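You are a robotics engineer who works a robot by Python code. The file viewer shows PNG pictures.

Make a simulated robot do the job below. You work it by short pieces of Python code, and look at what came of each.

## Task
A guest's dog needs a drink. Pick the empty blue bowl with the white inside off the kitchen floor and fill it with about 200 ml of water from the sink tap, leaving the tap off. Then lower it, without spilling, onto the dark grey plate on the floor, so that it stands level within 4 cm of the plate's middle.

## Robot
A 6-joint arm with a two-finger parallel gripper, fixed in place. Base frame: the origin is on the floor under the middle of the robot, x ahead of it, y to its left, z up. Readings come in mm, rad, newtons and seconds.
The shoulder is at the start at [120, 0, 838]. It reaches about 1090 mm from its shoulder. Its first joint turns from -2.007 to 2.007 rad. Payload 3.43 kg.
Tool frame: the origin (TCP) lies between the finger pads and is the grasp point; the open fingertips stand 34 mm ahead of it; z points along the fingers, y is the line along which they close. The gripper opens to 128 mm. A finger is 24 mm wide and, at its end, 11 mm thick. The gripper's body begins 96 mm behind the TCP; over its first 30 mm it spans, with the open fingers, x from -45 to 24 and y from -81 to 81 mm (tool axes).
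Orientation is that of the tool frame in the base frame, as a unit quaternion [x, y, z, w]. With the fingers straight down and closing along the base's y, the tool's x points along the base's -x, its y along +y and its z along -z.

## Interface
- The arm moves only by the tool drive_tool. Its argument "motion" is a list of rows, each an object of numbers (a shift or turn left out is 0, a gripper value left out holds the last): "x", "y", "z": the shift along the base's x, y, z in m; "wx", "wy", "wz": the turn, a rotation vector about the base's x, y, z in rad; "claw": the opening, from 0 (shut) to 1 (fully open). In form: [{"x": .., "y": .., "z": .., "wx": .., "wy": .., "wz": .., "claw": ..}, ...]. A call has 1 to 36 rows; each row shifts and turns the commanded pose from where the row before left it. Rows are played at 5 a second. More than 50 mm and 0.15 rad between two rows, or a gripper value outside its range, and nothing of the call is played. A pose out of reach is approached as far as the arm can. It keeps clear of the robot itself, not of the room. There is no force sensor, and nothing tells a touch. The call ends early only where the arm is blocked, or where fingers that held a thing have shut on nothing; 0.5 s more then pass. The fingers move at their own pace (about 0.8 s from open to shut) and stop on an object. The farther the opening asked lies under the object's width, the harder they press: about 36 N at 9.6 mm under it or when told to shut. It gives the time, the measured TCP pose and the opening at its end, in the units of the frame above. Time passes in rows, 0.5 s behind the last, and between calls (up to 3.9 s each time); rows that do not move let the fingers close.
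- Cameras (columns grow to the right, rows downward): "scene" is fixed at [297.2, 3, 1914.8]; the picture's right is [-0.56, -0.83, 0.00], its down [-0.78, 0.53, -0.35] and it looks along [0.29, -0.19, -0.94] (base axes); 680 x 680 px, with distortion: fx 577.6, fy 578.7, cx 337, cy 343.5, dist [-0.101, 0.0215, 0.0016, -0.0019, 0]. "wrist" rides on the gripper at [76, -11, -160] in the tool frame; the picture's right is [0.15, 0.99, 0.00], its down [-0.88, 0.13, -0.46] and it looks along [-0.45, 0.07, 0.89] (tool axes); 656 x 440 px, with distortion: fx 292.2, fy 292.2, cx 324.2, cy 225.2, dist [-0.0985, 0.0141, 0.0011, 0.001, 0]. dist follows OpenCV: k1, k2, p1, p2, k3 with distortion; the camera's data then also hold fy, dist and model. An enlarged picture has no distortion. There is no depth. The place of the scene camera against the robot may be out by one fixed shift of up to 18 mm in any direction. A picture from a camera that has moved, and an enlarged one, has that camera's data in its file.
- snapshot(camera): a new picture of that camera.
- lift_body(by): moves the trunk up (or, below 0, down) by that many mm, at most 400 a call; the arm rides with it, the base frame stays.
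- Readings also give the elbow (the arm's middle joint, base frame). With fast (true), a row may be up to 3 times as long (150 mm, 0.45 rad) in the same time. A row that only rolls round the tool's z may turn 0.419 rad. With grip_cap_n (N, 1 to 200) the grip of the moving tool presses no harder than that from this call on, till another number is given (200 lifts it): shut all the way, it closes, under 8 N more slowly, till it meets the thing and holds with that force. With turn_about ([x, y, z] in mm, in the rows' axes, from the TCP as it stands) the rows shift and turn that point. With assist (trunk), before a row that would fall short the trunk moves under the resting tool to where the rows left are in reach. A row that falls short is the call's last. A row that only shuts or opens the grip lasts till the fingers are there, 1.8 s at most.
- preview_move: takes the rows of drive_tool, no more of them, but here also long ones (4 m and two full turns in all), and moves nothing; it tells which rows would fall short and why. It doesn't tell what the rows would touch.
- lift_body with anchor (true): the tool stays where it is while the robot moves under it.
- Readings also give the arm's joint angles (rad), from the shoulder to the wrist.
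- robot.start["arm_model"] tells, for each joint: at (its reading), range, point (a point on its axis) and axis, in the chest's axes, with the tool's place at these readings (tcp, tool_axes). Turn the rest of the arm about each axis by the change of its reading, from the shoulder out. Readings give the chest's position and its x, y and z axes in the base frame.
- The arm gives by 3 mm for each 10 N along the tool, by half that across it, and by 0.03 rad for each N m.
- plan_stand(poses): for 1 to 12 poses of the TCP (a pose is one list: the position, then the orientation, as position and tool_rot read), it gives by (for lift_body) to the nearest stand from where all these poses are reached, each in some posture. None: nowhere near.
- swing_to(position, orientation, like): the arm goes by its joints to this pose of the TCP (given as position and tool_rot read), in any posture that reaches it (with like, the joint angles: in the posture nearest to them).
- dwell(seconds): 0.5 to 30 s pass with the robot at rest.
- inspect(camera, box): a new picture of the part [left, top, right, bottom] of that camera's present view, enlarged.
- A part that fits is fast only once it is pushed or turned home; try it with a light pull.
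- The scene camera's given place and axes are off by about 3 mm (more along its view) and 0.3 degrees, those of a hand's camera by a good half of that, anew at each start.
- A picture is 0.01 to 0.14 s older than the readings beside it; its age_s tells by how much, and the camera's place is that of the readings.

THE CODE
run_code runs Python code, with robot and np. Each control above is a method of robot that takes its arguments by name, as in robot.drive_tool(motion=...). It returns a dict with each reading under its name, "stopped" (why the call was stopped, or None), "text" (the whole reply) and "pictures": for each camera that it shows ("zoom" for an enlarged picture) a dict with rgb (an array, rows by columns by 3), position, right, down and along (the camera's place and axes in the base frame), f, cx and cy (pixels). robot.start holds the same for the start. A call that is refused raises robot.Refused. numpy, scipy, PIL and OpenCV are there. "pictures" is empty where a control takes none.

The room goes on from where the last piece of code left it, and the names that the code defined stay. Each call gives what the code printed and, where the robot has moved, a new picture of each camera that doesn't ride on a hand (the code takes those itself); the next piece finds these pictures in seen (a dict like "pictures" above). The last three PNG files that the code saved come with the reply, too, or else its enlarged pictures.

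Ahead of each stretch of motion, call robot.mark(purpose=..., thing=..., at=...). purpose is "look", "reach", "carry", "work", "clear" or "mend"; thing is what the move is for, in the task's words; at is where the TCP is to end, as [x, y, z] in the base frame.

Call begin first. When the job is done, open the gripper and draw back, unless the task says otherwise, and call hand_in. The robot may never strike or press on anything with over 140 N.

Request:
begin()

```text
The code runs in /workdir/runs/start0.
t: 0.0
position: [467.1, -109.6, 1222.8]
tool_rot: [0.0, 1.0, 0.0, -0.001]
gripper_width: 128.0
joint angles: [0.304, -0.096, 0.0, 1.234, 0.0, 2.004, -0.304]
elbow: [120.8, 1.4, 1259.7]
trunk travel left (down, up): [-353.0, 437.0]
chest position: [119.5, -0.4, 839.2]
chest axes: [[1.0, -0.0004, 0.0], [0.0004, 1.0, 0.0], [0.0, 0.0, 1.0]]
at 0 s; pictures: scene
```

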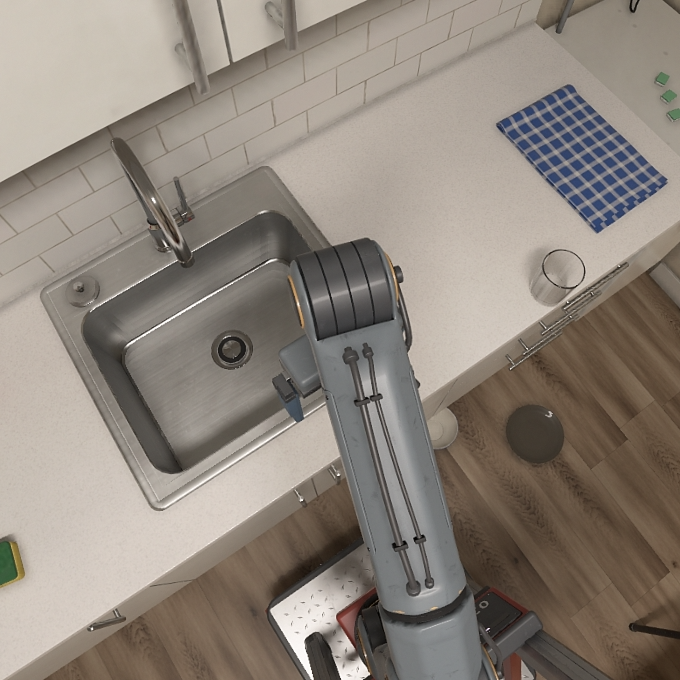

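```python
import json
s=robot.start
for k,v in s.items():
    if k!='pictures': print(k, v)
print({k:(v if k!='rgb' else v.shape) for k,v in s['pictures']['scene'].items()})
from PIL import Image
w=robot.snapshot(camera='wrist')
print({k:(v if k!='rgb' else v.shape) for k,v in w['pictures']['wrist'].items()})
Image.fromarray(w['pictures']['wrist']['rgb']).save('w0.png')
z=robot.inspect(camera='scene',box=[400,370,580,490])
Image.fromarray(z['pictures']['zoom']['rgb']).save('z0.png')
print({k:(v if k!='rgb' else v.shape) for k,v in z['pictures']['zoom'].items()})
z1=robot.inspect(camera='scene',box=[90,120,250,280])
Image.fromarray(z1['pictures']['zoom']['rgb']).save('z1.png')
```

```text
stopped None
text t: 0.0
position: [467.1, -109.6, 1222.8]
tool_rot: [0.0, 1.0, 0.0, -0.001]
gripper_width: 128.0
joint angles: [0.304, -0.096, 0.0, 1.234, 0.0, 2.004, -0.304]
elbow: [120.8, 1.4, 1259.7]
trunk travel left (down, up): [-353.0, 437.0]
chest position: [119.5, -0.4, 839.2]
chest axes: [[1.0, -0.0004, 0.0], [0.0004, 1.0, 0.0], [0.0, 0.0, 1.0]]
t 0.0
position [467.1, -109.6, 1222.8]
tool_rot [0.0, 1.0, 0.0, -0.001]
gripper_width 128.0
joint angles [0.304, -0.096, 0.0, 1.234, 0.0, 2.004, -0.304]
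elbow [120.8, 1.4, 1259.7]
trunk travel left (down, up) [-353.0, 437.0]
chest position [119.5, -0.4, 839.2]
chest axes [[1.0, -0.0004, 0.0], [0.0004, 1.0, 0.0], [0.0, 0.0, 1.0]]
arm_model {'at': [0.30334, -0.09529, 0.0, 1.23342, 0.0, 2.00346, -0.30281], 'range': [[-1.95477, 1.95477], [-0.31416, 2.70526], [0.0, 0.0], [0.03491, 2.56563], [-2.86234, 2.86234], [-2.00713, 2.00713], [-3.00197, 3.00197]], 'point': [[0.0, 0.0, -99.9], [0.0, 0.0, 0.1], [-11.5, 3.6, 125.5], [0.8, -0.3, 422.1], [100.8, -31.6, 515.7], [348.3, -109.0, 635.5], [348.3, -109.0, 565.5]], 'axis': [[0.0, 0.0, -1.0], [0.2987, 0.9544, 0.0], [0.0, 0.0, 0.0], [0.2987, 0.9544, 0.0], [0.8664, -0.2711, 0.4193], [0.2987, 0.9544, 0.0], [0.0001, -0.0001, -1.0]], 'slides': [False, False, False, False, False, False, False], 'tcp': [348.3, -109.0, 384.5], 'tool_axes': [[-1.0, 0.0004, -0.0001], [0.0004, 1.0, -0.0001], [0.0001, -0.0001, -1.0]]}
{'position': array([ 297.2,    3. , 1914.8]), 'right': array([-0.5626, -0.8267,  0.    ]), 'down': array([-0.7756,  0.5278, -0.3463]), 'along': array([ 0.2863, -0.1948, -0.9381]), 'f': 577.6, 'cx': 337.0, 'cy': 343.5, 'fy': 578.7, 'dist': array([-0.101 ,  0.0215,  0.0016, -0.0019,  0.    ]), 'model': 'radial', 'age_s': 0.048, 'rgb': (680, 680, 3)}
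{'position': array([ 391.3, -119.5, 1382. ]), 'right': array([-1.461e-01,  9.892e-01, -6.000e-04]), 'down': array([0.8808, 0.1303, 0.4551]), 'along': array([ 0.4503,  0.066 , -0.8904]), 'f': 292.2, 'cx': 324.2, 'cy': 225.2, 'fy': 292.2, 'dist': array([-0.0985,  0.0141,  0.0011,  0.001 ,  0.    ]), 'model': 'radial', 'age_s': 0.035, 'rgb': (440, 656, 3)}
{'position': array([ 297.2,    3. , 1914.8]), 'right': array([-0.5626, -0.8267,  0.    ]), 'down': array([-0.7756,  0.5278, -0.3463]), 'along': array([ 0.2863, -0.1948, -0.9381]), 'f': 2107.3, 'cx': -230.5, 'cy': 18.5, 'age_s': 0.048, 'rgb': (680, 680, 3)}
at 0 s; pictures: w0.png, z0.png, z1.png
```

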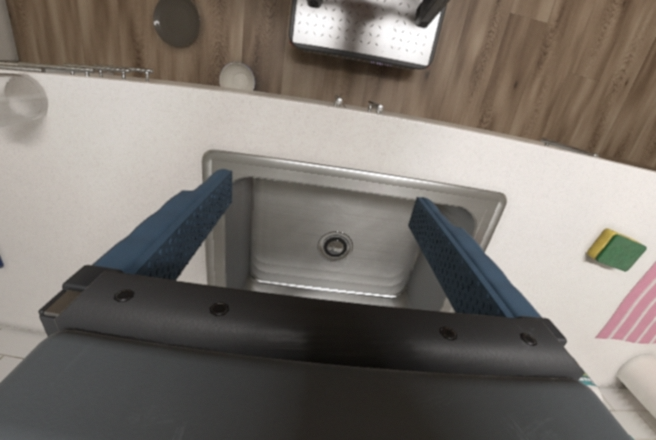

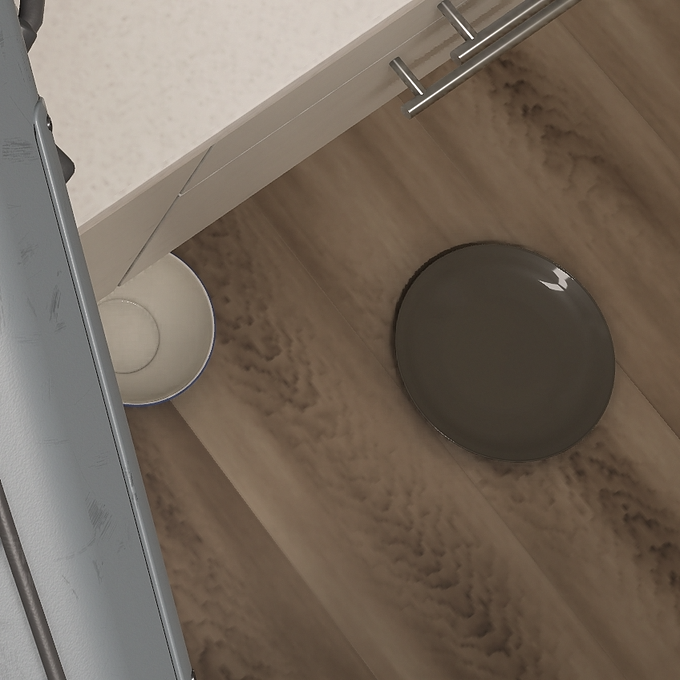

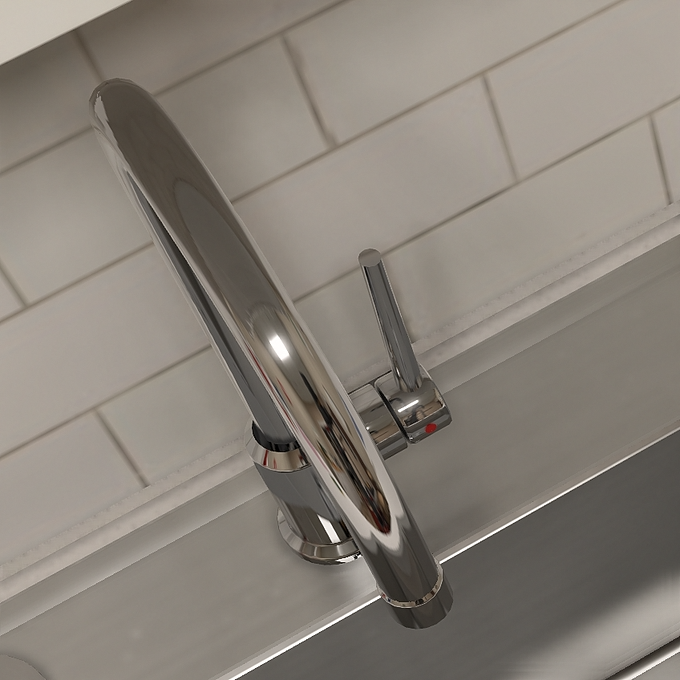

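```python
import cv2
from scipy.spatial.transform import Rotation as R
def ray(p,u,v):
    if 'dist' in p and p.get('dist') is not None:
        K=np.array([[p['f'],0,p['cx']],[0,p.get('fy',p['f']),p['cy']],[0,0,1]])
        xy=cv2.undistortPointsIter(np.array([[[u,v]]],float),K,np.array(p['dist']),None,None,(cv2.TERM_CRITERIA_COUNT|cv2.TERM_CRITERIA_EPS,100,1e-9))[0,0]
    else:
        xy=np.array([(u-p['cx'])/p['f'],(v-p['cy'])/p.get('fy',p['f'])])
    d=xy[0]*np.array(p['right'])+xy[1]*np.array(p['down'])+np.array(p['along'])
    return np.array(p['position'],float),d/np.linalg.norm(d)
def atz(p,u,v,z):
    o,d=ray(p,u,v); return o+d*(z-o[2])/d[2]
def proj(p,P):
    P=np.atleast_2d(np.array(P,float))-p['position']
    c=np.stack([P@p['right'],P@p['down'],P@p['along']],1)
    x=c[:,0]/c[:,2];y=c[:,1]/c[:,2]
    if 'dist' in p and p.get('dist') is not None:
        k1,k2,p1,p2,k3=p['dist'];r2=x*x+y*y;f=1+k1*r2+k2*r2**2+k3*r2**3
        x,y=x*f+2*p1*x*y+p2*(r2+2*x*x),y*f+p1*(r2+2*y*y)+2*p2*x*y
    return np.stack([x*p['f']+p['cx'],y*p.get('fy',p['f'])+p['cy']],1)
def tri(*obs):
    A=np.zeros((3,3));b=np.zeros(3);rs=[]
    for p,u,v in obs:
        o,d=ray(p,u,v);M=np.eye(3)-np.outer(d,d);A+=M;b+=M@o;rs.append((o,M))
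    X=np.linalg.solve(A,b)
    return X.round(1),[round(float(np.linalg.norm(M@(X-o))),1) for o,M in rs]
def zoom(cam,box,name):
    z=robot.inspect(camera=cam,box=box)['pictures']['zoom']
    Image.fromarray(z['rgb']).save(name); return z
S0=s['pictures']['scene'];W0=w['pictures']['wrist'];Z0=z['pictures']['zoom'];Z1=z1['pictures']['zoom']
ZW0=zoom('wrist',[135,0,285,110],'a.png')
ZW1=zoom('wrist',[190,90,520,310],'b.png')
ZS2=zoom('scene',[20,140,400,520],'c.png')
```

```text
at 0 s; pictures: a.png, b.png, c.png
```

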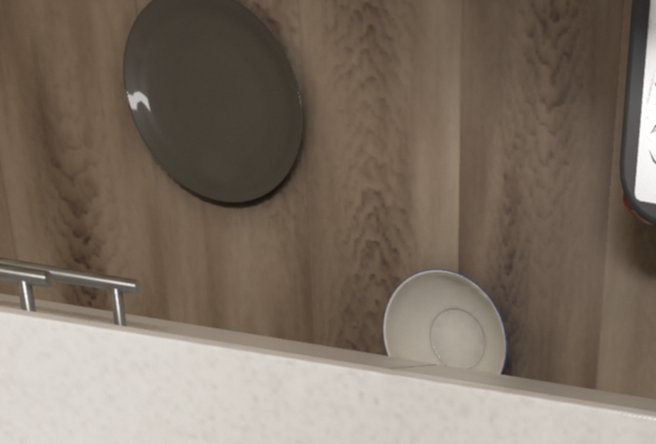

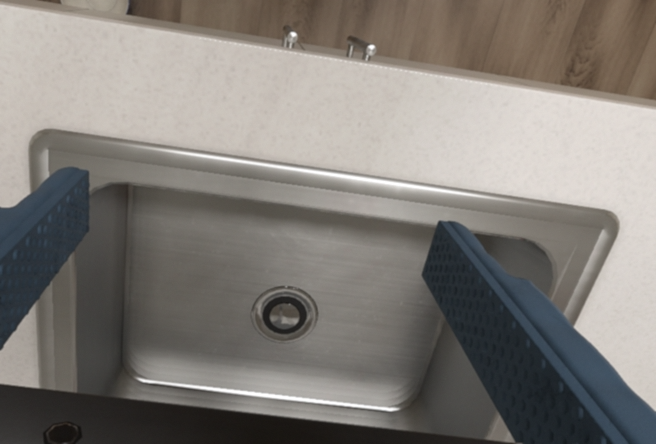

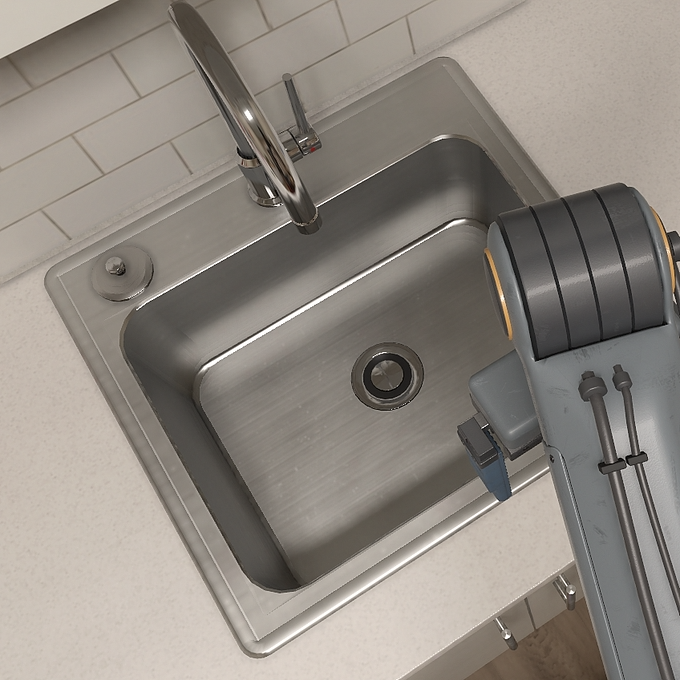

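```python
print('drain',tri((ZS2,387,376),(ZW1,285,313)))
print('sink corner',tri((ZS2,251,657),(ZW1,617,213)))
print('bowl bottom',tri((Z0,123,336),(ZW0,457,340)))
print('plate',tri((Z0,505,351),(ZW0,213,97)))
print('handle end',tri((Z0,409,113),(ZW0,136,286)))
print('door handle',tri((ZS2,511,642),(ZW1,371,49)),tri((ZS2,571,592),(ZW1,292,37)))
for zz in (0,10,20): print(zz,atz(Z0,123,336,zz),atz(ZW0,457,340,zz),atz(Z0,505,351,zz))
for zz in (50,60,70,80): print(zz,[atz(Z0,u,v,zz).round(0) for u,v in [(170,251),(215,330),(135,406)]],[atz(ZW0,u,v,zz).round(0) for u,v in [(384,322),(432,269),(508,345)]])
ZB=zoom('scene',[410,395,475,460],'a.png')
ZWB=zoom('wrist',[205,55,271,99],'b.png')
ZL=zoom('scene',[135,165,215,245],'c.png')
```

```text
drain (array([758.8, -40.5, 766.2]), [4.3, 4.3])
sink corner (array([520.9, 216.4, 924.1]), [4.1, 4.1])
bowl bottom (array([ 452.8, -522. , -143.3]), [2.7, 2.7])
plate (array([ 233.4, -772.7,  -13. ]), [1.4, 1.4])
handle end (array([ 431.6, -697.9,  331.2]), [0.2, 0.2])
door handle (array([421.8,   4.2, 729.8]), [5.7, 5.7]) (array([425.2, -84.4, 741.1]), [2.4, 2.4])
0 [ 442.34901065 -488.05227767    0.        ] [ 446.5796294  -481.63388831    0.        ] [ 234.63105804 -768.63623578    0.        ]
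10 [ 441.5909732  -485.48776817   10.        ] [ 446.17963208 -479.01352732   10.        ] [ 234.95782293 -764.60638287   10.        ]
20 [ 440.83293575 -482.92325868   20.        ] [ 445.77963476 -476.39316634   20.        ] [ 235.28458782 -760.57652996   20.        ]
50 [array([ 476., -558.,   50.]), array([ 397., -547.,   50.]), array([ 383., -446.,   50.])] [array([ 438., -557.,   50.]), array([ 372., -499.,   50.]), array([ 441., -406.,   50.])]
60 [array([ 475., -555.,   60.]), array([ 396., -544.,   60.]), array([ 383., -443.,   60.])] [array([ 437., -554.,   60.]), array([ 373., -496.,   60.]), array([ 441., -404.,   60.])]
70 [array([ 474., -552.,   70.]), array([ 395., -541.,   70.]), array([ 382., -441.,   70.])] [array([ 437., -551.,   70.]), array([ 373., -493.,   70.]), array([ 440., -402.,   70.])]
80 [array([ 473., -549.,   80.]), array([ 395., -538.,   80.]), array([ 382., -439.,   80.])] [array([ 437., -547.,   80.]), array([ 373., -491.,   80.]), array([ 440., -400.,   80.])]
at 0 s; pictures: a.png, b.png, c.png
```

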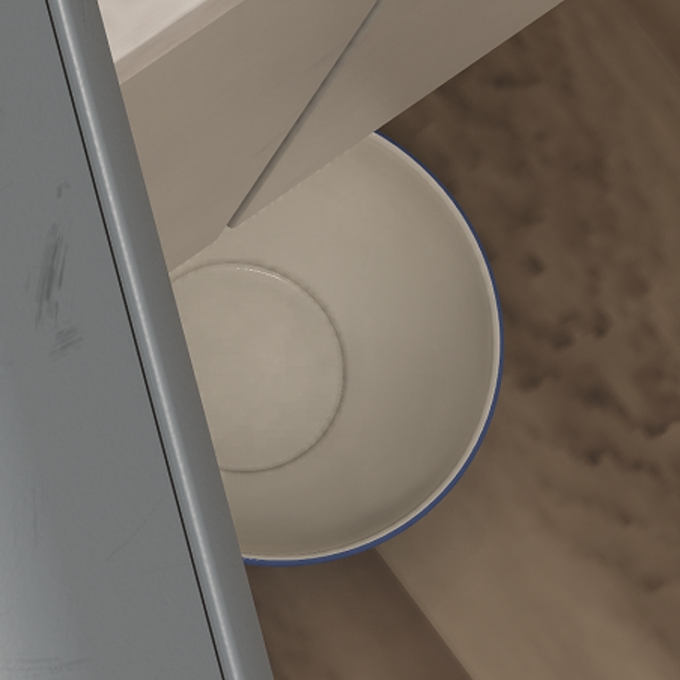

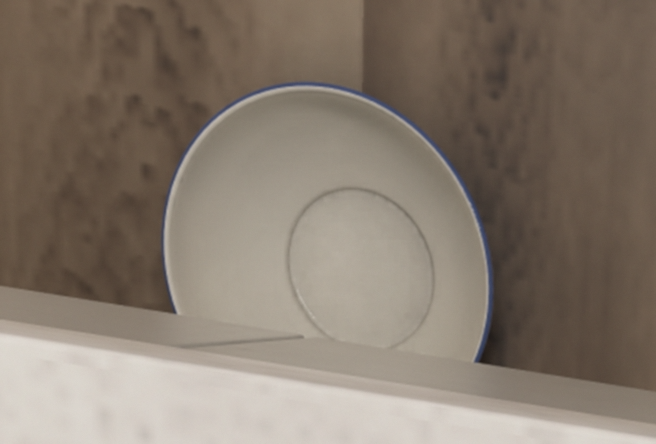

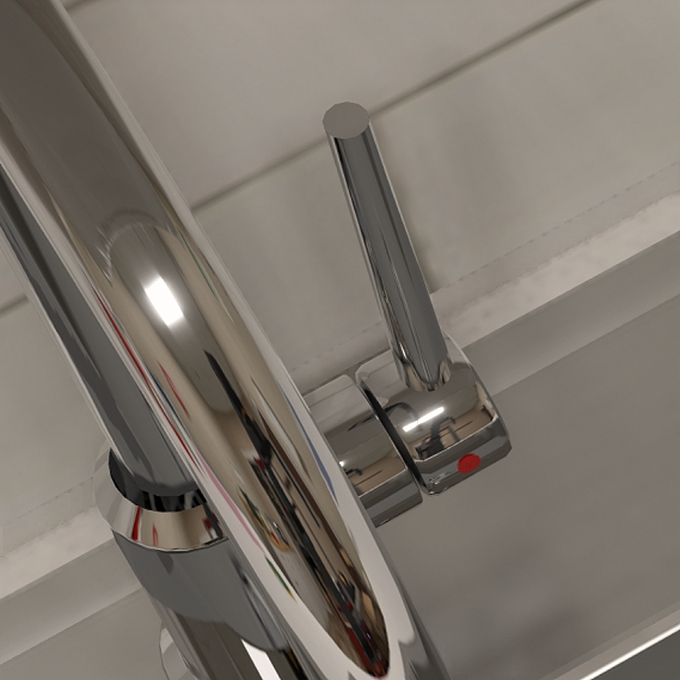

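```python
np.set_printoptions(suppress=True,precision=3,linewidth=150)
H=920
print('counter edge scene',[atz(S0,u,v,H).round(0) for u,v in [(10,676),(300,480),(430,392),(660,234)]])
print('counter edge Z0',[atz(Z0,u,v,H).round(0) for u,v in [(80,227),(410,2)]])
print('counter edge wrist',[atz(ZW0,u,v,H).round(0) for u,v in [(0,306),(655,421)]],[atz(ZW1,u,v,H).round(0) for u,v in [(0,6),(655,108)]])
for zz in (80,100,120): print('cab bottom',zz,[atz(Z0,u,v,zz).round(0) for u,v in [(119,285),(390,100)]],atz(ZWB,303,337,zz).round(0))
print('sink outer',[atz(ZS2,u,v,H).round(0) for u,v in [(251,657),(46,272),(447,57)]])
print('sink inner',[atz(ZS2,u,v,H).round(0) for u,v in [(330,572),(180,465),(220,258),(400,152),(505,180)]])
print('sink bottom',[atz(ZS2,u,v,766).round(0) for u,v in [(250,490),(300,312),(440,228)]])
print('faucet base',atz(Z1,322,520,925))
def aty(p,u,v,y):
    o,d=ray(p,u,v); return o+d*(y-o[1])/d[1]
def atx(p,u,v,x):
    o,d=ray(p,u,v); return o+d*(x-o[0])/d[0]
for zz in (1050,1100,1150,1200): print('spout',atz(Z1,424,608,zz))
fx=atz(Z1,322,520,925)[0]
print('lever top',atx(ZL,346,119,fx),'lever root',atx(ZL,426,375,fx),'hub',atx(ZL,435,420,fx))
print('base platform',[atz(S0,u,v,250).round(0) for u,v in [(268,608),(365,542)]],[atz(W0,u,v,250).round(0) for u,v in [(292,45),(430,70)]])
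print(tri((S0,268,608),(W0,430,68)))
zoom('scene',[240,440,680,680],'a.png');zoom('wrist',[260,0,480,147],'b.png');
```

```text
counter edge scene [array([428., 542., 920.]), array([432., -13., 920.]), array([ 431., -289.,  920.]), array([ 425., -889.,  920.])]
counter edge Z0 [array([ 427., -267.,  920.]), array([ 426., -476.,  920.])]
counter edge wrist [array([ 425., -432.,  920.]), array([ 429., -153.,  920.])] [array([ 428., -316.,  920.]), array([427., 210., 920.])]
cab bottom 80 [array([ 475., -492.,   80.]), array([ 472., -803.,   80.])] [ 474. -486.   80.]
cab bottom 100 [array([ 473., -487.,  100.]), array([ 470., -794.,  100.])] [ 473. -480.  100.]
cab bottom 120 [array([ 471., -482.,  120.]), array([ 468., -785.,  120.])] [ 471. -475.  120.]
sink outer [array([526., 217., 920.]), array([1017.,  212.,  920.]), array([1011., -305.,  920.])]
sink inner [array([554., 114., 920.]), array([736., 188., 920.]), array([924.,  45., 920.]), array([ 929., -190.,  920.]), array([ 829., -270.,  920.])]
sink bottom [array([730., 162., 766.]), array([897.,   3., 766.]), array([ 899., -204.,  766.])]
faucet base [969.65  -39.432 925.   ]
spout [ 823.952  -49.261 1050.   ]
spout [ 793.497  -46.239 1100.   ]
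spout [ 763.042  -43.218 1150.   ]
spout [ 732.586  -40.196 1200.   ]
lever top [ 969.65  -111.005 1075.495] lever root [ 969.65  -104.625  985.019] hub [ 969.65  -102.309  968.468]
base platform [array([287., 233., 250.]), array([281., -80., 250.])] [array([ 296., -246.,  250.]), array([299., 244., 250.])]
(array([291. , 230.1, 282.1]), [4.4, 4.4])
at 0 s; pictures: a.png, b.png
```

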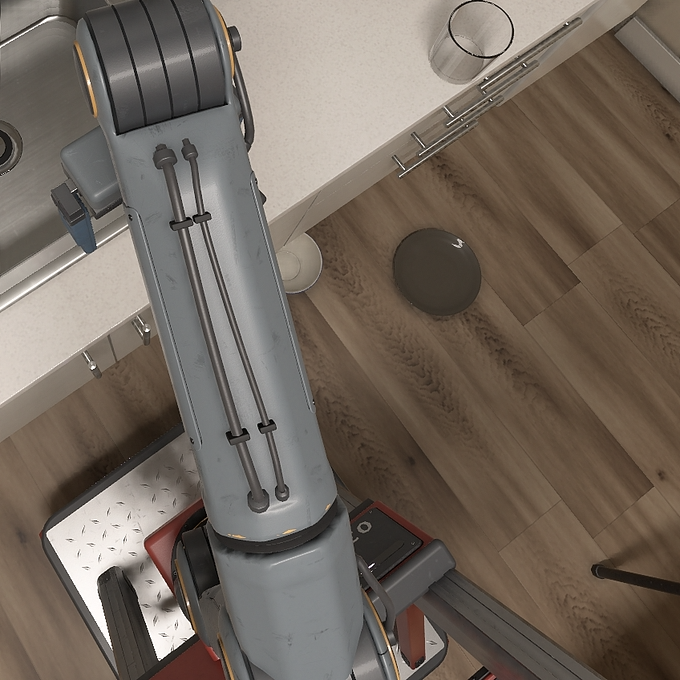

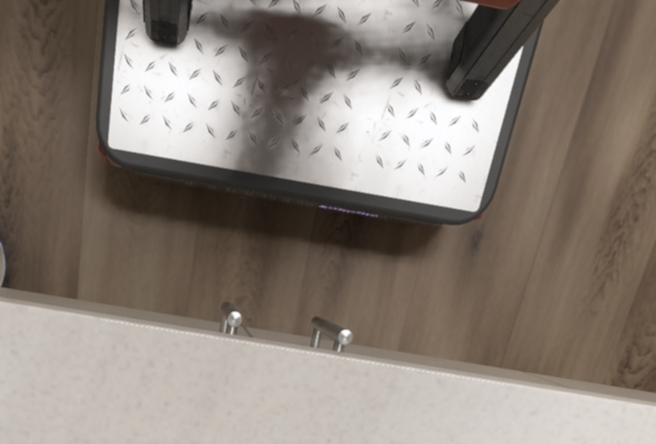

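```python
from scipy.optimize import least_squares
def bluepts(p,thr=14):
    a=p['rgb'].astype(float)
    m=(a[...,2]-a[...,0])>thr
    v,u=np.nonzero(m); return np.stack([u,v],1).astype(float)
def back(p,uv,z):
    return np.array([atz(p,u,v,z) for u,v in uv])
def circ(P):
    A=np.c_[2*P[:,0],2*P[:,1],np.ones(len(P))];b=P[:,0]**2+P[:,1]**2
    c=np.linalg.lstsq(A,b,rcond=None)[0];r=np.sqrt(c[2]+c[0]**2+c[1]**2)
    return np.array([c[0],c[1],r,np.std(np.hypot(P[:,0]-c[0],P[:,1]-c[1]))])
b1=bluepts(ZB)[::10];b2=bluepts(ZWB,6)[::10];print(len(b1),len(b2))
f1=[(232,262),(300,283),(338,332),(345,370),(330,425),(290,461),(245,471),(195,268)]
f2=[(352,188),(400,207),(425,243),(434,285),(420,330),(288,258),(297,217),(320,195),(297,300),(322,334)]
for zz in (5,10): print('floor',zz,circ(back(ZB,f1,zz)),circ(back(ZWB,f2,zz)))
for zz in (50,60,70,80): print('rim',zz,circ(back(ZB,b1,zz)),circ(back(ZWB,b2,zz)))
AM=s['arm_model']
def fk(q,chest=(119.5,-0.4,839.2),all=False):
    Rm=np.eye(3);t=np.zeros(3);pts=[]
    for i in range(7):
        a=np.array(AM['axis'][i]);p=np.array(AM['point'][i])
        pts.append(Rm@p+t+chest)
        if i==2: continue
        Ri=R.from_rotvec(a/np.linalg.norm(a)*(q[i]-AM['at'][i])).as_matrix()
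        t=Rm@(p-Ri@p)+t;Rm=Rm@Ri
    P=Rm@np.array(AM['tcp'])+t+chest;T=Rm@np.array(AM['tool_axes']).T
    return (P,T,np.array(pts)) if all else (P,T)
idx=[0,1,3,4,5,6]
def ik(P,T,q0,chest=(119.5,-0.4,839.2)):
    def full(x):
        q=np.zeros(7);q[idx]=x;return q
    def f(x):
        p,t=fk(full(x),chest);return np.r_[p-P,300*R.from_matrix(t@T.T).as_rotvec()]
    lo=np.array(AM['range'])[idx,0];hi=np.array(AM['range'])[idx,1]
    r=least_squares(f,np.clip(np.array(q0)[idx],lo+1e-4,hi-1e-4),bounds=(lo,hi))
    return full(r.x),np.linalg.norm(r.fun)
print(fk(s['joint angles'],all=True))
```

```text
251 273
floor 5 [ 442.928 -486.175   34.435    0.144] [ 445.946 -479.635   35.096    0.432]
floor 10 [ 442.547 -484.894   34.345    0.144] [ 445.748 -478.328   34.968    0.431]
rim 50 [ 444.709 -488.983   75.029    0.389] [ 446.199 -483.227   75.253    0.584]
rim 60 [ 443.918 -486.344   74.627    0.387] [ 445.787 -480.496   74.688    0.579]
rim 70 [ 443.127 -483.706   74.225    0.385] [ 445.375 -477.765   74.123    0.575]
rim 80 [ 442.336 -481.068   73.822    0.383] [ 444.963 -475.035   73.558    0.57 ]
(array([ 467.317, -109.501, 1223.748]), array([[-1., -0., -0.],
       [-0.,  1.,  0.],
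       [ 0.,  0., -1.]]), array([[ 119.5  ,   -0.4  ,  739.3  ],
       [ 119.5  ,   -0.4  ,  839.3  ],
       [ 107.917,    3.234,  964.691],
       [ 120.014,   -0.611, 1261.3  ],
       [ 219.982,  -31.973, 1354.914],
       [ 467.416, -109.532, 1474.748],
       [ 467.388, -109.523, 1404.748]]))
at 0 s; pictures: none, as the robot has not moved
```

```python
from scipy.interpolate import PchipInterpolator
from scipy.spatial.transform import RotationSpline, Slerp
from scipy.ndimage import gaussian_filter1d
cmd={'P':np.array(s['position'],float),'R':R.from_quat(s['tool_rot']),'c':1.0}
last=s
def Tgrip(az,tilt):
    # az: horizontal direction from the pinched rim to the bowl's middle; tilt: fingers lean that way
    base=R.from_matrix(np.array([[0,1,0],[1,0,0],[0,0,-1.]]).T)
    return R.from_euler('z',az,degrees=True)*R.from_euler('y',-tilt,degrees=True)*base
def plan(wps,vmax=45,wmax=0.13,ramp=3,blend=40,start=None,ramp_out=None):
    st=start or cmd
    Ps=[st['P']]+[np.array(w[0],float) for w in wps];Rs=[st['R']];cs=[st['c']]
    for w_ in wps:
        Rs.append(w_[1] if len(w_)>1 and w_[1] is not None else Rs[-1]);cs.append(w_[2] if len(w_)>2 and w_[2] is not None else cs[-1])
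    L=[max(np.linalg.norm(Ps[i+1]-Ps[i]),(Rs[i+1]*Rs[i].inv()).magnitude()*vmax/wmax,1e-3) for i in range(len(wps))]
    S=np.r_[0,np.cumsum(L)];N=2000;u=np.linspace(0,S[-1],N)
    D=np.stack([np.interp(u,S,[p[k] for p in Ps]) for k in range(3)],1)
    Q=Slerp(S,R.concatenate(Rs))(u).as_quat()
    for i in range(1,N):
        if Q[i]@Q[i-1]<0:Q[i]*=-1
    X=np.c_[D,Q,np.interp(u,S,cs)]
    if blend>0 and len(wps)>1:
        E=np.r_[2*X[0]-X[:0:-1],X,2*X[-1]-X[-2::-1]]
        X=gaussian_filter1d(E,blend/(u[1]-u[0]),axis=0)[N-1:2*N-1]
    RR=R.from_quat(X[:,3:7])
    ds=np.maximum(np.linalg.norm(np.diff(X[:,:3],axis=0),axis=1),(RR[1:]*RR[:-1].inv()).magnitude()*vmax/wmax)+1e-9
    A=np.r_[0,np.cumsum(ds)];n=1;ro=ramp if ramp_out is None else ramp_out
    while True:
        k=np.arange(n);v=np.minimum(1,np.minimum((k+1)/(ramp+1),(n-k)/(ro+1)))
        if v.sum()*vmax>=A[-1]:break
        n+=1
    a=np.cumsum(v)/v.sum()*A[-1]
    Y=np.stack([np.interp(a,A,X[:,k]) for k in range(8)],1)
    return [(y[:3],R.from_quat(y[3:7]),float(np.clip(y[7],0,1))) for y in Y]
def rows(path,start=None):
    st=start or cmd;P,Rr=st['P'],st['R'];out=[]
    for p,r,c in path:
        d=(p-P)/1000;w_=(r*Rr.inv()).as_rotvec()
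        out.append(dict(x=float(d[0]),y=float(d[1]),z=float(d[2]),wx=float(w_[0]),wy=float(w_[1]),wz=float(w_[2]),claw=round(float(c),4)));P,Rr=p,r
    return out
def check(path,q=None,chest=None,every=3):
    q=np.array(last['joint angles'] if q is None else q);chest=np.array(last['chest position'] if chest is None else chest)
    for i,(p,r,c) in enumerate(path):
        q,e=ik(p,r.as_matrix(),q,chest)
        if i%every==0 or i==len(path)-1 or e>1:
            pts=fk(q,chest,True)[2];print(i,p.round(0),q[idx].round(2),'err %.1f'%e,'elbow',pts[3].round(0),'wrist',pts[5].round(0))
    return q
def go(path,**kw):
    global last
    for i in range(0,len(path),36):
        part=path[i:i+36]
        r=robot.drive_tool(motion=rows(part),**kw);last=r
        cmd.update(P=part[-1][0].copy(),R=part[-1][1],c=part[-1][2])
        print('t',r['t'],'pos',r['position'],'dP',(np.array(r['position'])-cmd['P']).round(1),'dR',(R.from_quat(r['tool_rot'])*cmd['R'].inv()).as_rotvec().round(3),'grip',r['gripper_width'],'stopped',r['stopped'])
        if r['stopped']:
            print(r['text']);break
    return r
p1=plan([((290,-400,1100),Tgrip(35,5),0.7),((285,-480,800),Tgrip(0,15),0.5),((290,-480,175),Tgrip(0,20),0.4)],vmax=48,blend=70,ramp=2)
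print(len(p1));check(p1)
print(robot.preview_move(motion=rows(p1))['text'])
```

```text
29
0 [ 459. -122. 1217.] [ 0.35 -0.11  1.27  0.    1.99 -0.3 ] err 0.0 elbow [ 114.    2. 1261.] wrist [ 459. -123. 1468.]
3 [ 398. -224. 1175.] [ 0.7  -0.17  1.44  0.04  1.88 -0.31] err 0.0 elbow [  96.   20. 1260.] wrist [ 392. -231. 1425.]
6 [ 329. -337. 1123.] [ 1.06 -0.12  1.52  0.07  1.75 -0.29] err 0.0 elbow [ 116.    6. 1261.] wrist [ 316. -348. 1373.]
9 [ 291. -418. 1019.] [ 1.26 -0.03  1.67  0.13  1.5  -0.15] err 0.0 elbow [ 129.  -29. 1260.] wrist [ 259. -431. 1268.]
12 [ 286. -457.  883.] [ 1.33  0.08  1.89  0.23  1.15 -0.03] err 0.0 elbow [ 137.  -73. 1255.] wrist [ 234. -464. 1128.]
15 [ 286. -478.  743.] [ 1.36  0.26  2.04  0.36  0.82 -0.05] err 0.0 elbow [ 150. -145. 1234.] wrist [ 220. -479.  985.]
18 [ 287. -480.  601.] [ 1.37  0.52  2.1   0.58  0.54 -0.3 ] err 0.0 elbow [ 167. -239. 1184.] wrist [ 215. -480.  841.]
21 [ 288. -480.  459.] [ 1.38  0.83  2.04  0.99  0.37 -0.76] err 0.0 elbow [ 183. -332. 1092.] wrist [ 211. -480.  698.]
24 [ 289. -480.  317.] [ 1.39  1.16  1.87  1.44  0.33 -1.24] err 0.0 elbow [ 192. -396.  968.] wrist [ 208. -480.  554.]
27 [ 290. -480.  191.] [ 1.4   1.46  1.62  1.59  0.34 -1.4 ] err 0.0 elbow [ 193. -416.  844.] wrist [ 205. -480.  427.]
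28 [ 290. -480.  175.] [ 1.4   1.5   1.58  1.59  0.34 -1.4 ] err 0.0 elbow [ 193. -416.  828.] wrist [ 204. -480.  411.]
every row is in reach
at 0 s; pictures: scene
```

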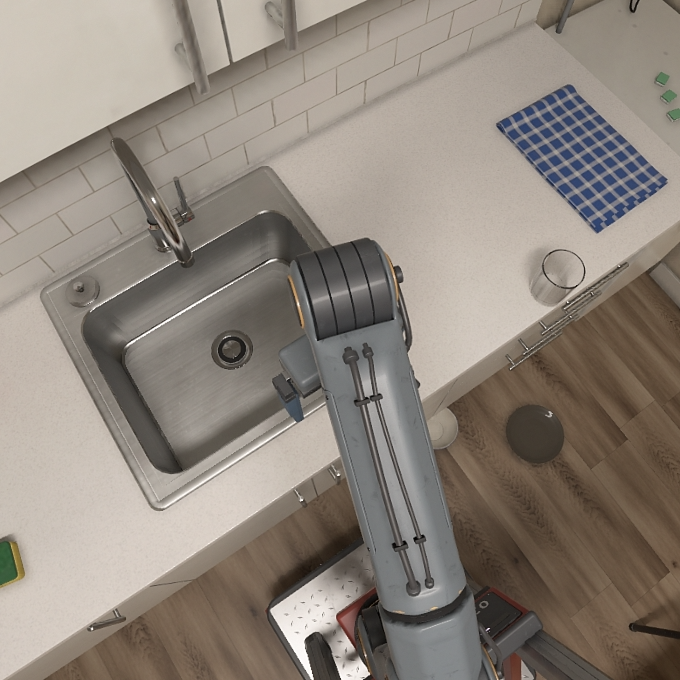

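```python
robot.mark(purpose='reach',thing='blue bowl with the white inside',at=[372,-480,68])
go(p1);print(last['text'])
def snap(cam,name=None):
    p=robot.snapshot(camera=cam)['pictures'][cam]
    if name: Image.fromarray(p['rgb']).save(name)
    return p
W1=snap('wrist','a.png');print(proj(W1,[445,-480,40]))
u,v=proj(W1,[445,-480,40])[0]
ZW2=zoom('wrist',[int(u-135),int(v-90),int(u+135),int(v+90)],'b.png')
```

```text
t 6.5 pos [292.2, -480.3, 177.1] dP [ 2.2 -0.3  2.1] dR [0.001 0.004 0.002] grip 51.0 stopped None
t: 6.5
position: [292.2, -480.3, 177.1]
tool_rot: [0.696, 0.697, 0.122, 0.121]
gripper_width: 51.0
joint angles: [1.393, 1.492, 0.0, 1.588, 1.578, 0.342, -1.389]
elbow: [194.5, -415.3, 830.1]
joints allow a turn about the tool's z of: [4.363, -1.571]
trunk travel left (down, up): [-353.0, 437.0]
chest position: [119.5, -0.4, 839.2]
chest axes: [[1.0, 0.0, 0.0], [0.0, 1.0, 0.0001], [0.0, -0.0001, 1.0]]
[[406.216 164.42 ]]
at 6 s; pictures: scene, a.png, b.png
```

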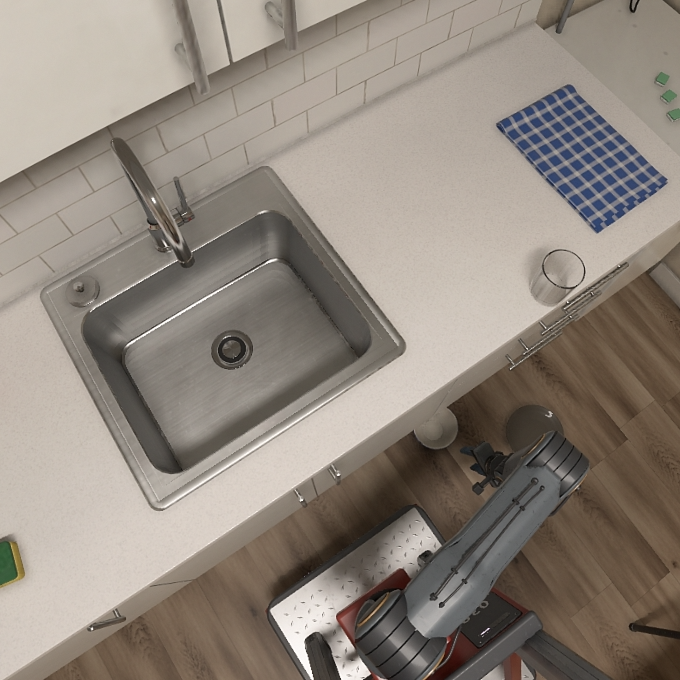

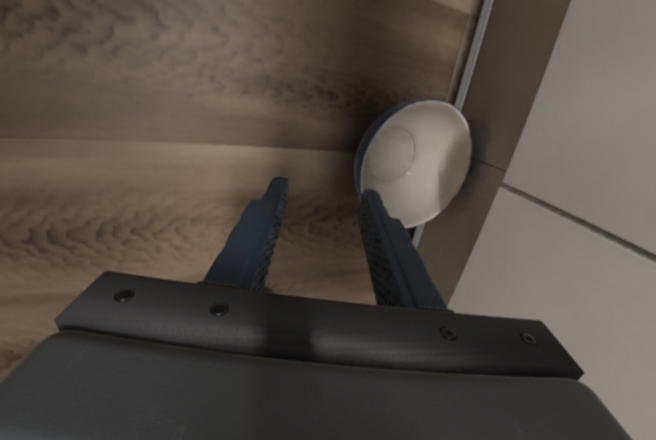

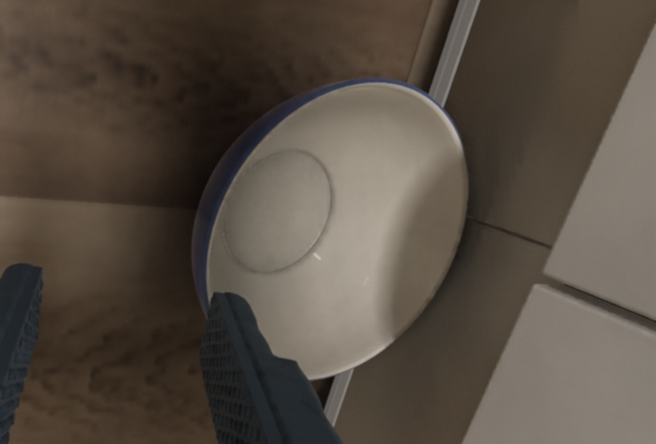

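```python
def show(p,name,scale=2,gamma=0.7,pts=None,crop=None):
    a=(255*(p['rgb']/255.)**gamma).astype(np.uint8)
    a=cv2.resize(a,None,fx=scale,fy=scale,interpolation=cv2.INTER_CUBIC)
    for P,col in (pts or []):
        for u,v in P:
            if abs(u)<5000 and abs(v)<5000: cv2.circle(a,(int(round((u+.5)*scale-.5)),int(round((v+.5)*scale-.5))),1,col,-1)
    if crop: a=a[crop[1]*scale:crop[3]*scale,crop[0]*scale:crop[2]*scale]
    Image.fromarray(a).save(name)
r=robot.snapshot(camera='wrist');print(r['text'])
ZW2=zoom('wrist',[305,92,521,236],'b.png');print(ZW2['position'],W1['position'])
show(ZW2,'a.png')
ZW3=zoom('wrist',[320,95,470,195],'b.png');show(ZW3,'b.png',gamma=0.5)
ZB2=zoom('scene',[400,390,520,510],'c.png')
```

```text
taken
[ 225.5 -403.7  322.4] [ 225.5 -403.7  322.4]
at 6 s; pictures: a.png, b.png, c.png
```

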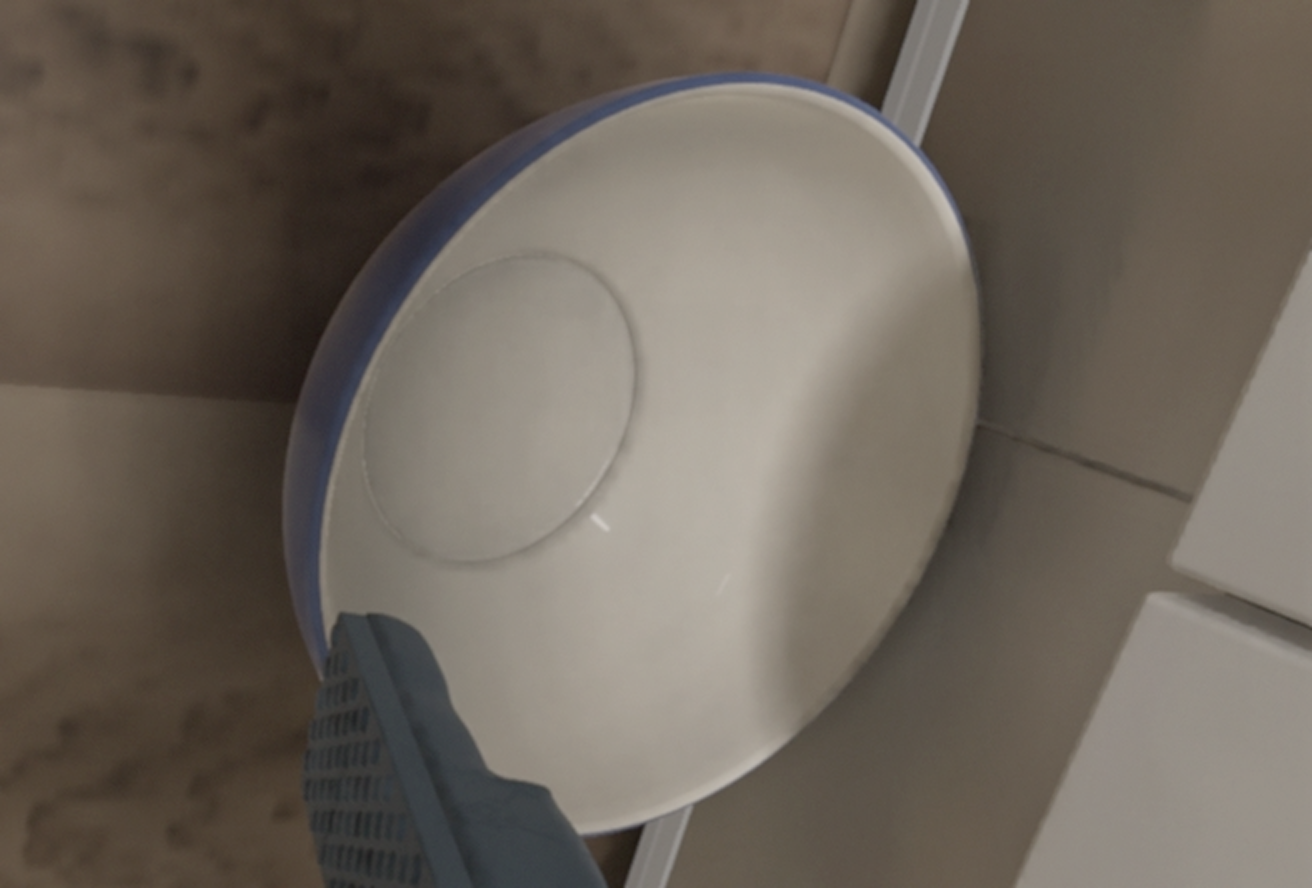

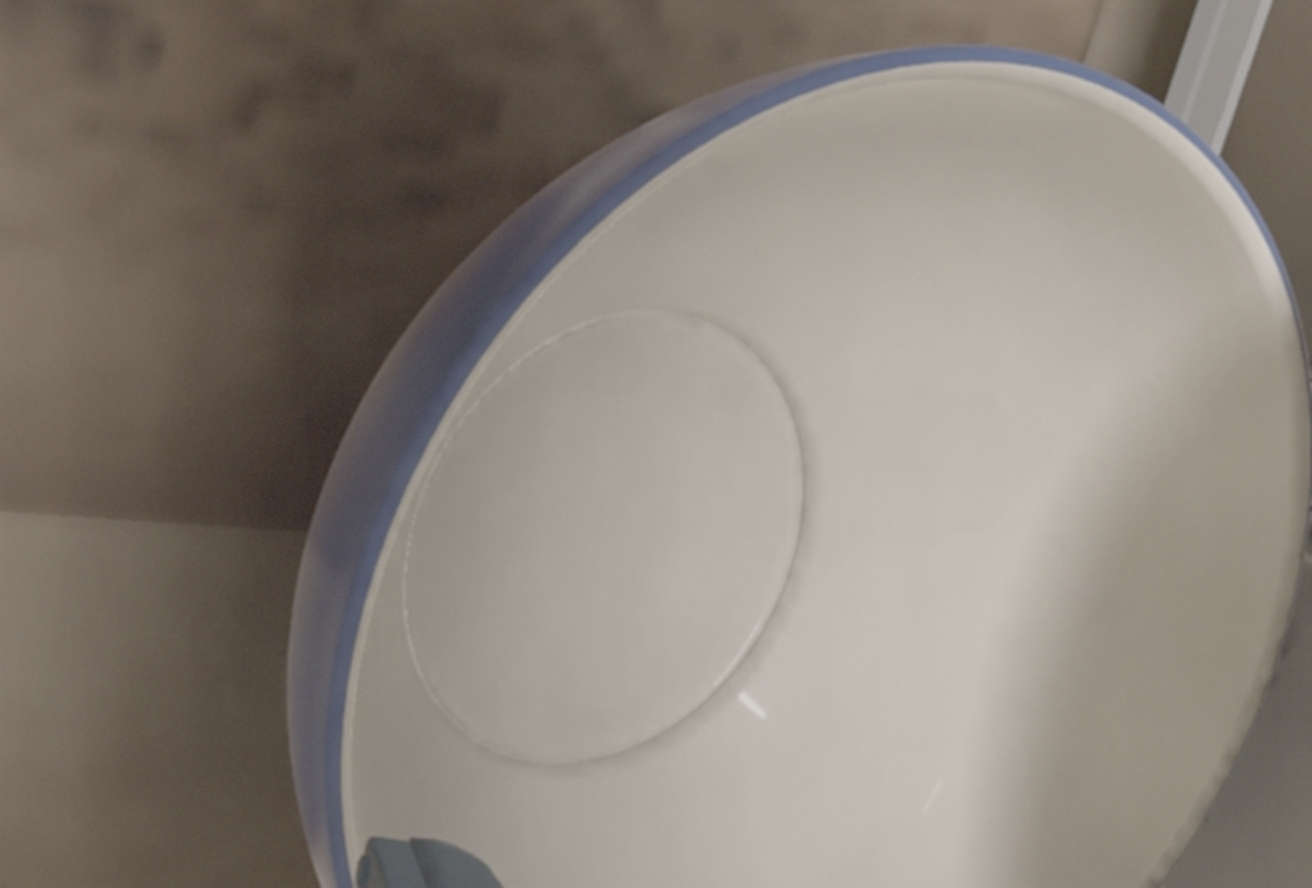

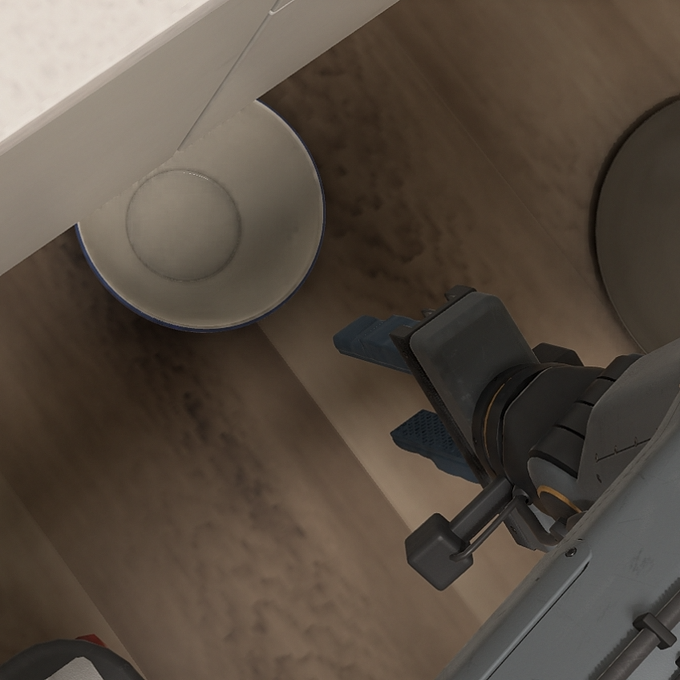

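```python
h2=lambda L,sc=2:(np.array(L,float)+.5)/sc-.5
rim=h2([(750,83),(660,98),(580,132),(500,189),(430,265),(380,345),(340,440),(321,540),(322,610),(640,823),(720,789),(800,727),(900,607),(960,480),(979,360),(965,245),(920,156),(840,101)])
fl=h2([(535,253),(590,271),(625,315),(638,370),(622,445),(580,507),(525,550),(470,563),(415,548),(375,500),(363,440),(380,360),(430,297),(480,265)])
for zz in (4,6,8,10): print('floor',zz,circ(back(ZW2,fl,zz)))
for zz in (60,63,66,69): print('rim',zz,circ(back(ZW2,rim,zz)))
sil=h2([(800,67),(700,98),(600,150),(520,207),(450,277),(400,340),(350,430),(311,530),(291,620),(287,690),(294,780),(311,860)])
import matplotlib
matplotlib.use('Agg')
import matplotlib.pyplot as plt
```

```text
floor 4 [ 446.727 -478.523   34.932    0.24 ]
floor 6 [ 445.337 -478.053   34.713    0.239]
floor 8 [ 443.947 -477.583   34.493    0.237]
floor 10 [ 442.558 -477.113   34.274    0.236]
rim 60 [ 450.184 -479.923   75.707    0.409]
rim 63 [ 447.615 -479.052   74.841    0.405]
rim 66 [ 445.046 -478.18    73.976    0.4  ]
rim 69 [ 442.477 -477.309   73.11     0.395]
Traceback (most recent call last):
  File "code9", line 7, in <module>
    import matplotlib
ModuleNotFoundError: No module named 'matplotlib'
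at 6 s; pictures: none, as the robot has not moved
```

```python
C=np.array([445.2,-478.1])
for zz in range(66,0,-4):
    rr=np.hypot(*(back(ZW3,sil,zz)[:,:2]-C).T);print(zz,rr.min().round(1),rr.argmin(),rr.round(1))
print('cab corner',tri((ZW2,*h2([(1160,580)])[0]),(ZWB,303,337)))
```

```text
66 77.3 0 [77.3 79.2 81.1 82.7 83.7 84.4 84.3 84.  83.2 82.  80.2 78.7]
62 76.0 0 [76.  77.6 79.2 80.6 81.5 82.1 82.  81.7 81.  79.9 78.4 77.1]
58 74.9 0 [74.9 76.  77.3 78.5 79.3 79.8 79.7 79.5 78.9 77.9 76.6 75.7]
54 73.9 0 [73.9 74.5 75.4 76.5 77.1 77.6 77.4 77.2 76.7 75.9 74.9 74.3]
50 72.9 0 [72.9 73.1 73.6 74.4 74.9 75.3 75.1 75.  74.6 74.  73.2 72.9]
46 71.6 10 [72.1 71.8 71.9 72.4 72.7 73.  72.8 72.7 72.5 72.  71.6 71.7]
42 70.0 10 [71.3 70.5 70.2 70.5 70.5 70.8 70.5 70.5 70.4 70.1 70.  70.6]
38 68.2 6 [70.7 69.3 68.5 68.5 68.4 68.5 68.2 68.3 68.4 68.3 68.5 69.5]
34 65.9 6 [70.2 68.2 66.9 66.6 66.2 66.2 65.9 66.  66.3 66.5 67.1 68.6]
30 63.6 6 [69.9 67.2 65.4 64.7 64.1 64.  63.6 63.8 64.3 64.7 65.7 67.7]
26 61.3 6 [69.6 66.3 63.9 62.8 62.  61.7 61.3 61.6 62.4 63.  64.4 67. ]
22 59.0 6 [69.5 65.6 62.5 61.  59.9 59.5 59.  59.4 60.4 61.3 63.3 66.3]
18 56.7 6 [69.4 64.9 61.2 59.3 57.8 57.3 56.7 57.3 58.5 59.7 62.2 65.8]
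14 54.4 6 [69.6 64.3 60.  57.6 55.7 55.  54.4 55.1 56.6 58.1 61.1 65.4]
10 52.1 6 [69.8 63.8 58.8 55.9 53.7 52.8 52.1 52.9 54.8 56.6 60.2 65.1]
6 49.8 6 [70.1 63.5 57.7 54.3 51.7 50.6 49.8 50.8 53.  55.2 59.4 64.9]
2 47.5 6 [70.6 63.2 56.8 52.8 49.7 48.4 47.5 48.7 51.2 53.9 58.7 64.8]
cab corner (array([ 469.5, -464. ,  151.4]), [1.7, 1.7])
at 6 s; pictures: none, as the robot has not moved
```

```python
TG=Tgrip(0,15.5)
p2=plan([((354,-478,126),TG,0.32),((370,-478,69),TG,0.3)],vmax=28,blend=15,ramp=2,ramp_out=3)
print(len(p2));check(p2)
go(p2)
W2=snap('wrist')
def ring(c,r,z,n=90): 
    a=np.linspace(0,2*np.pi,n);return np.c_[c[0]+r*np.cos(a),c[1]+r*np.sin(a),np.full(n,z)]
show(W2,'a.png',pts=[(proj(W2,ring(C,74,66)),(255,0,0)),(proj(W2,ring(C,34.7,6)),(0,255,0))])
def grip(c,**kw): return go([(cmd['P'],cmd['R'],c)],**kw)
if not last['stopped']:
    grip(0)
    W3=snap('wrist')
    show(W3,'b.png',pts=[(proj(W3,ring(C,74,66)),(255,0,0)),(proj(W3,ring(C,34.7,6)),(0,255,0))])
```

```text
8
0 [ 297. -480.  170.] [ 1.38  1.51  1.57  1.59  0.33 -1.39] err 0.0 elbow [ 200. -414.  823.] wrist [ 213. -480.  406.]
3 [ 348. -478.  127.] [ 1.25  1.61  1.42  1.51  0.26 -1.17] err 0.0 elbow [ 252. -397.  782.] wrist [ 279. -478.  369.]
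6 [ 368. -478.   75.] [ 1.21  1.75  1.24  1.36  0.26 -0.98] err 0.0 elbow [ 264. -380.  726.] wrist [ 301. -478.  317.]
7 [ 370. -478.   69.] [ 1.2   1.76  1.22  1.34  0.26 -0.96] err 0.0 elbow [ 264. -378.  719.] wrist [ 303. -478.  311.]
t 8.5 pos [371.5, -476.3, 68.8] dP [ 1.5  1.7 -0.2] dR [-0.005 -0.     0.004] grip 39.0 stopped None
t 9.4 pos [371.5, -477.4, 70.2] dP [1.5 0.6 1.2] dR [-0.006 -0.005 -0.001] grip 12.0 stopped None
at 9 s; pictures: scene, a.png, b.png
```

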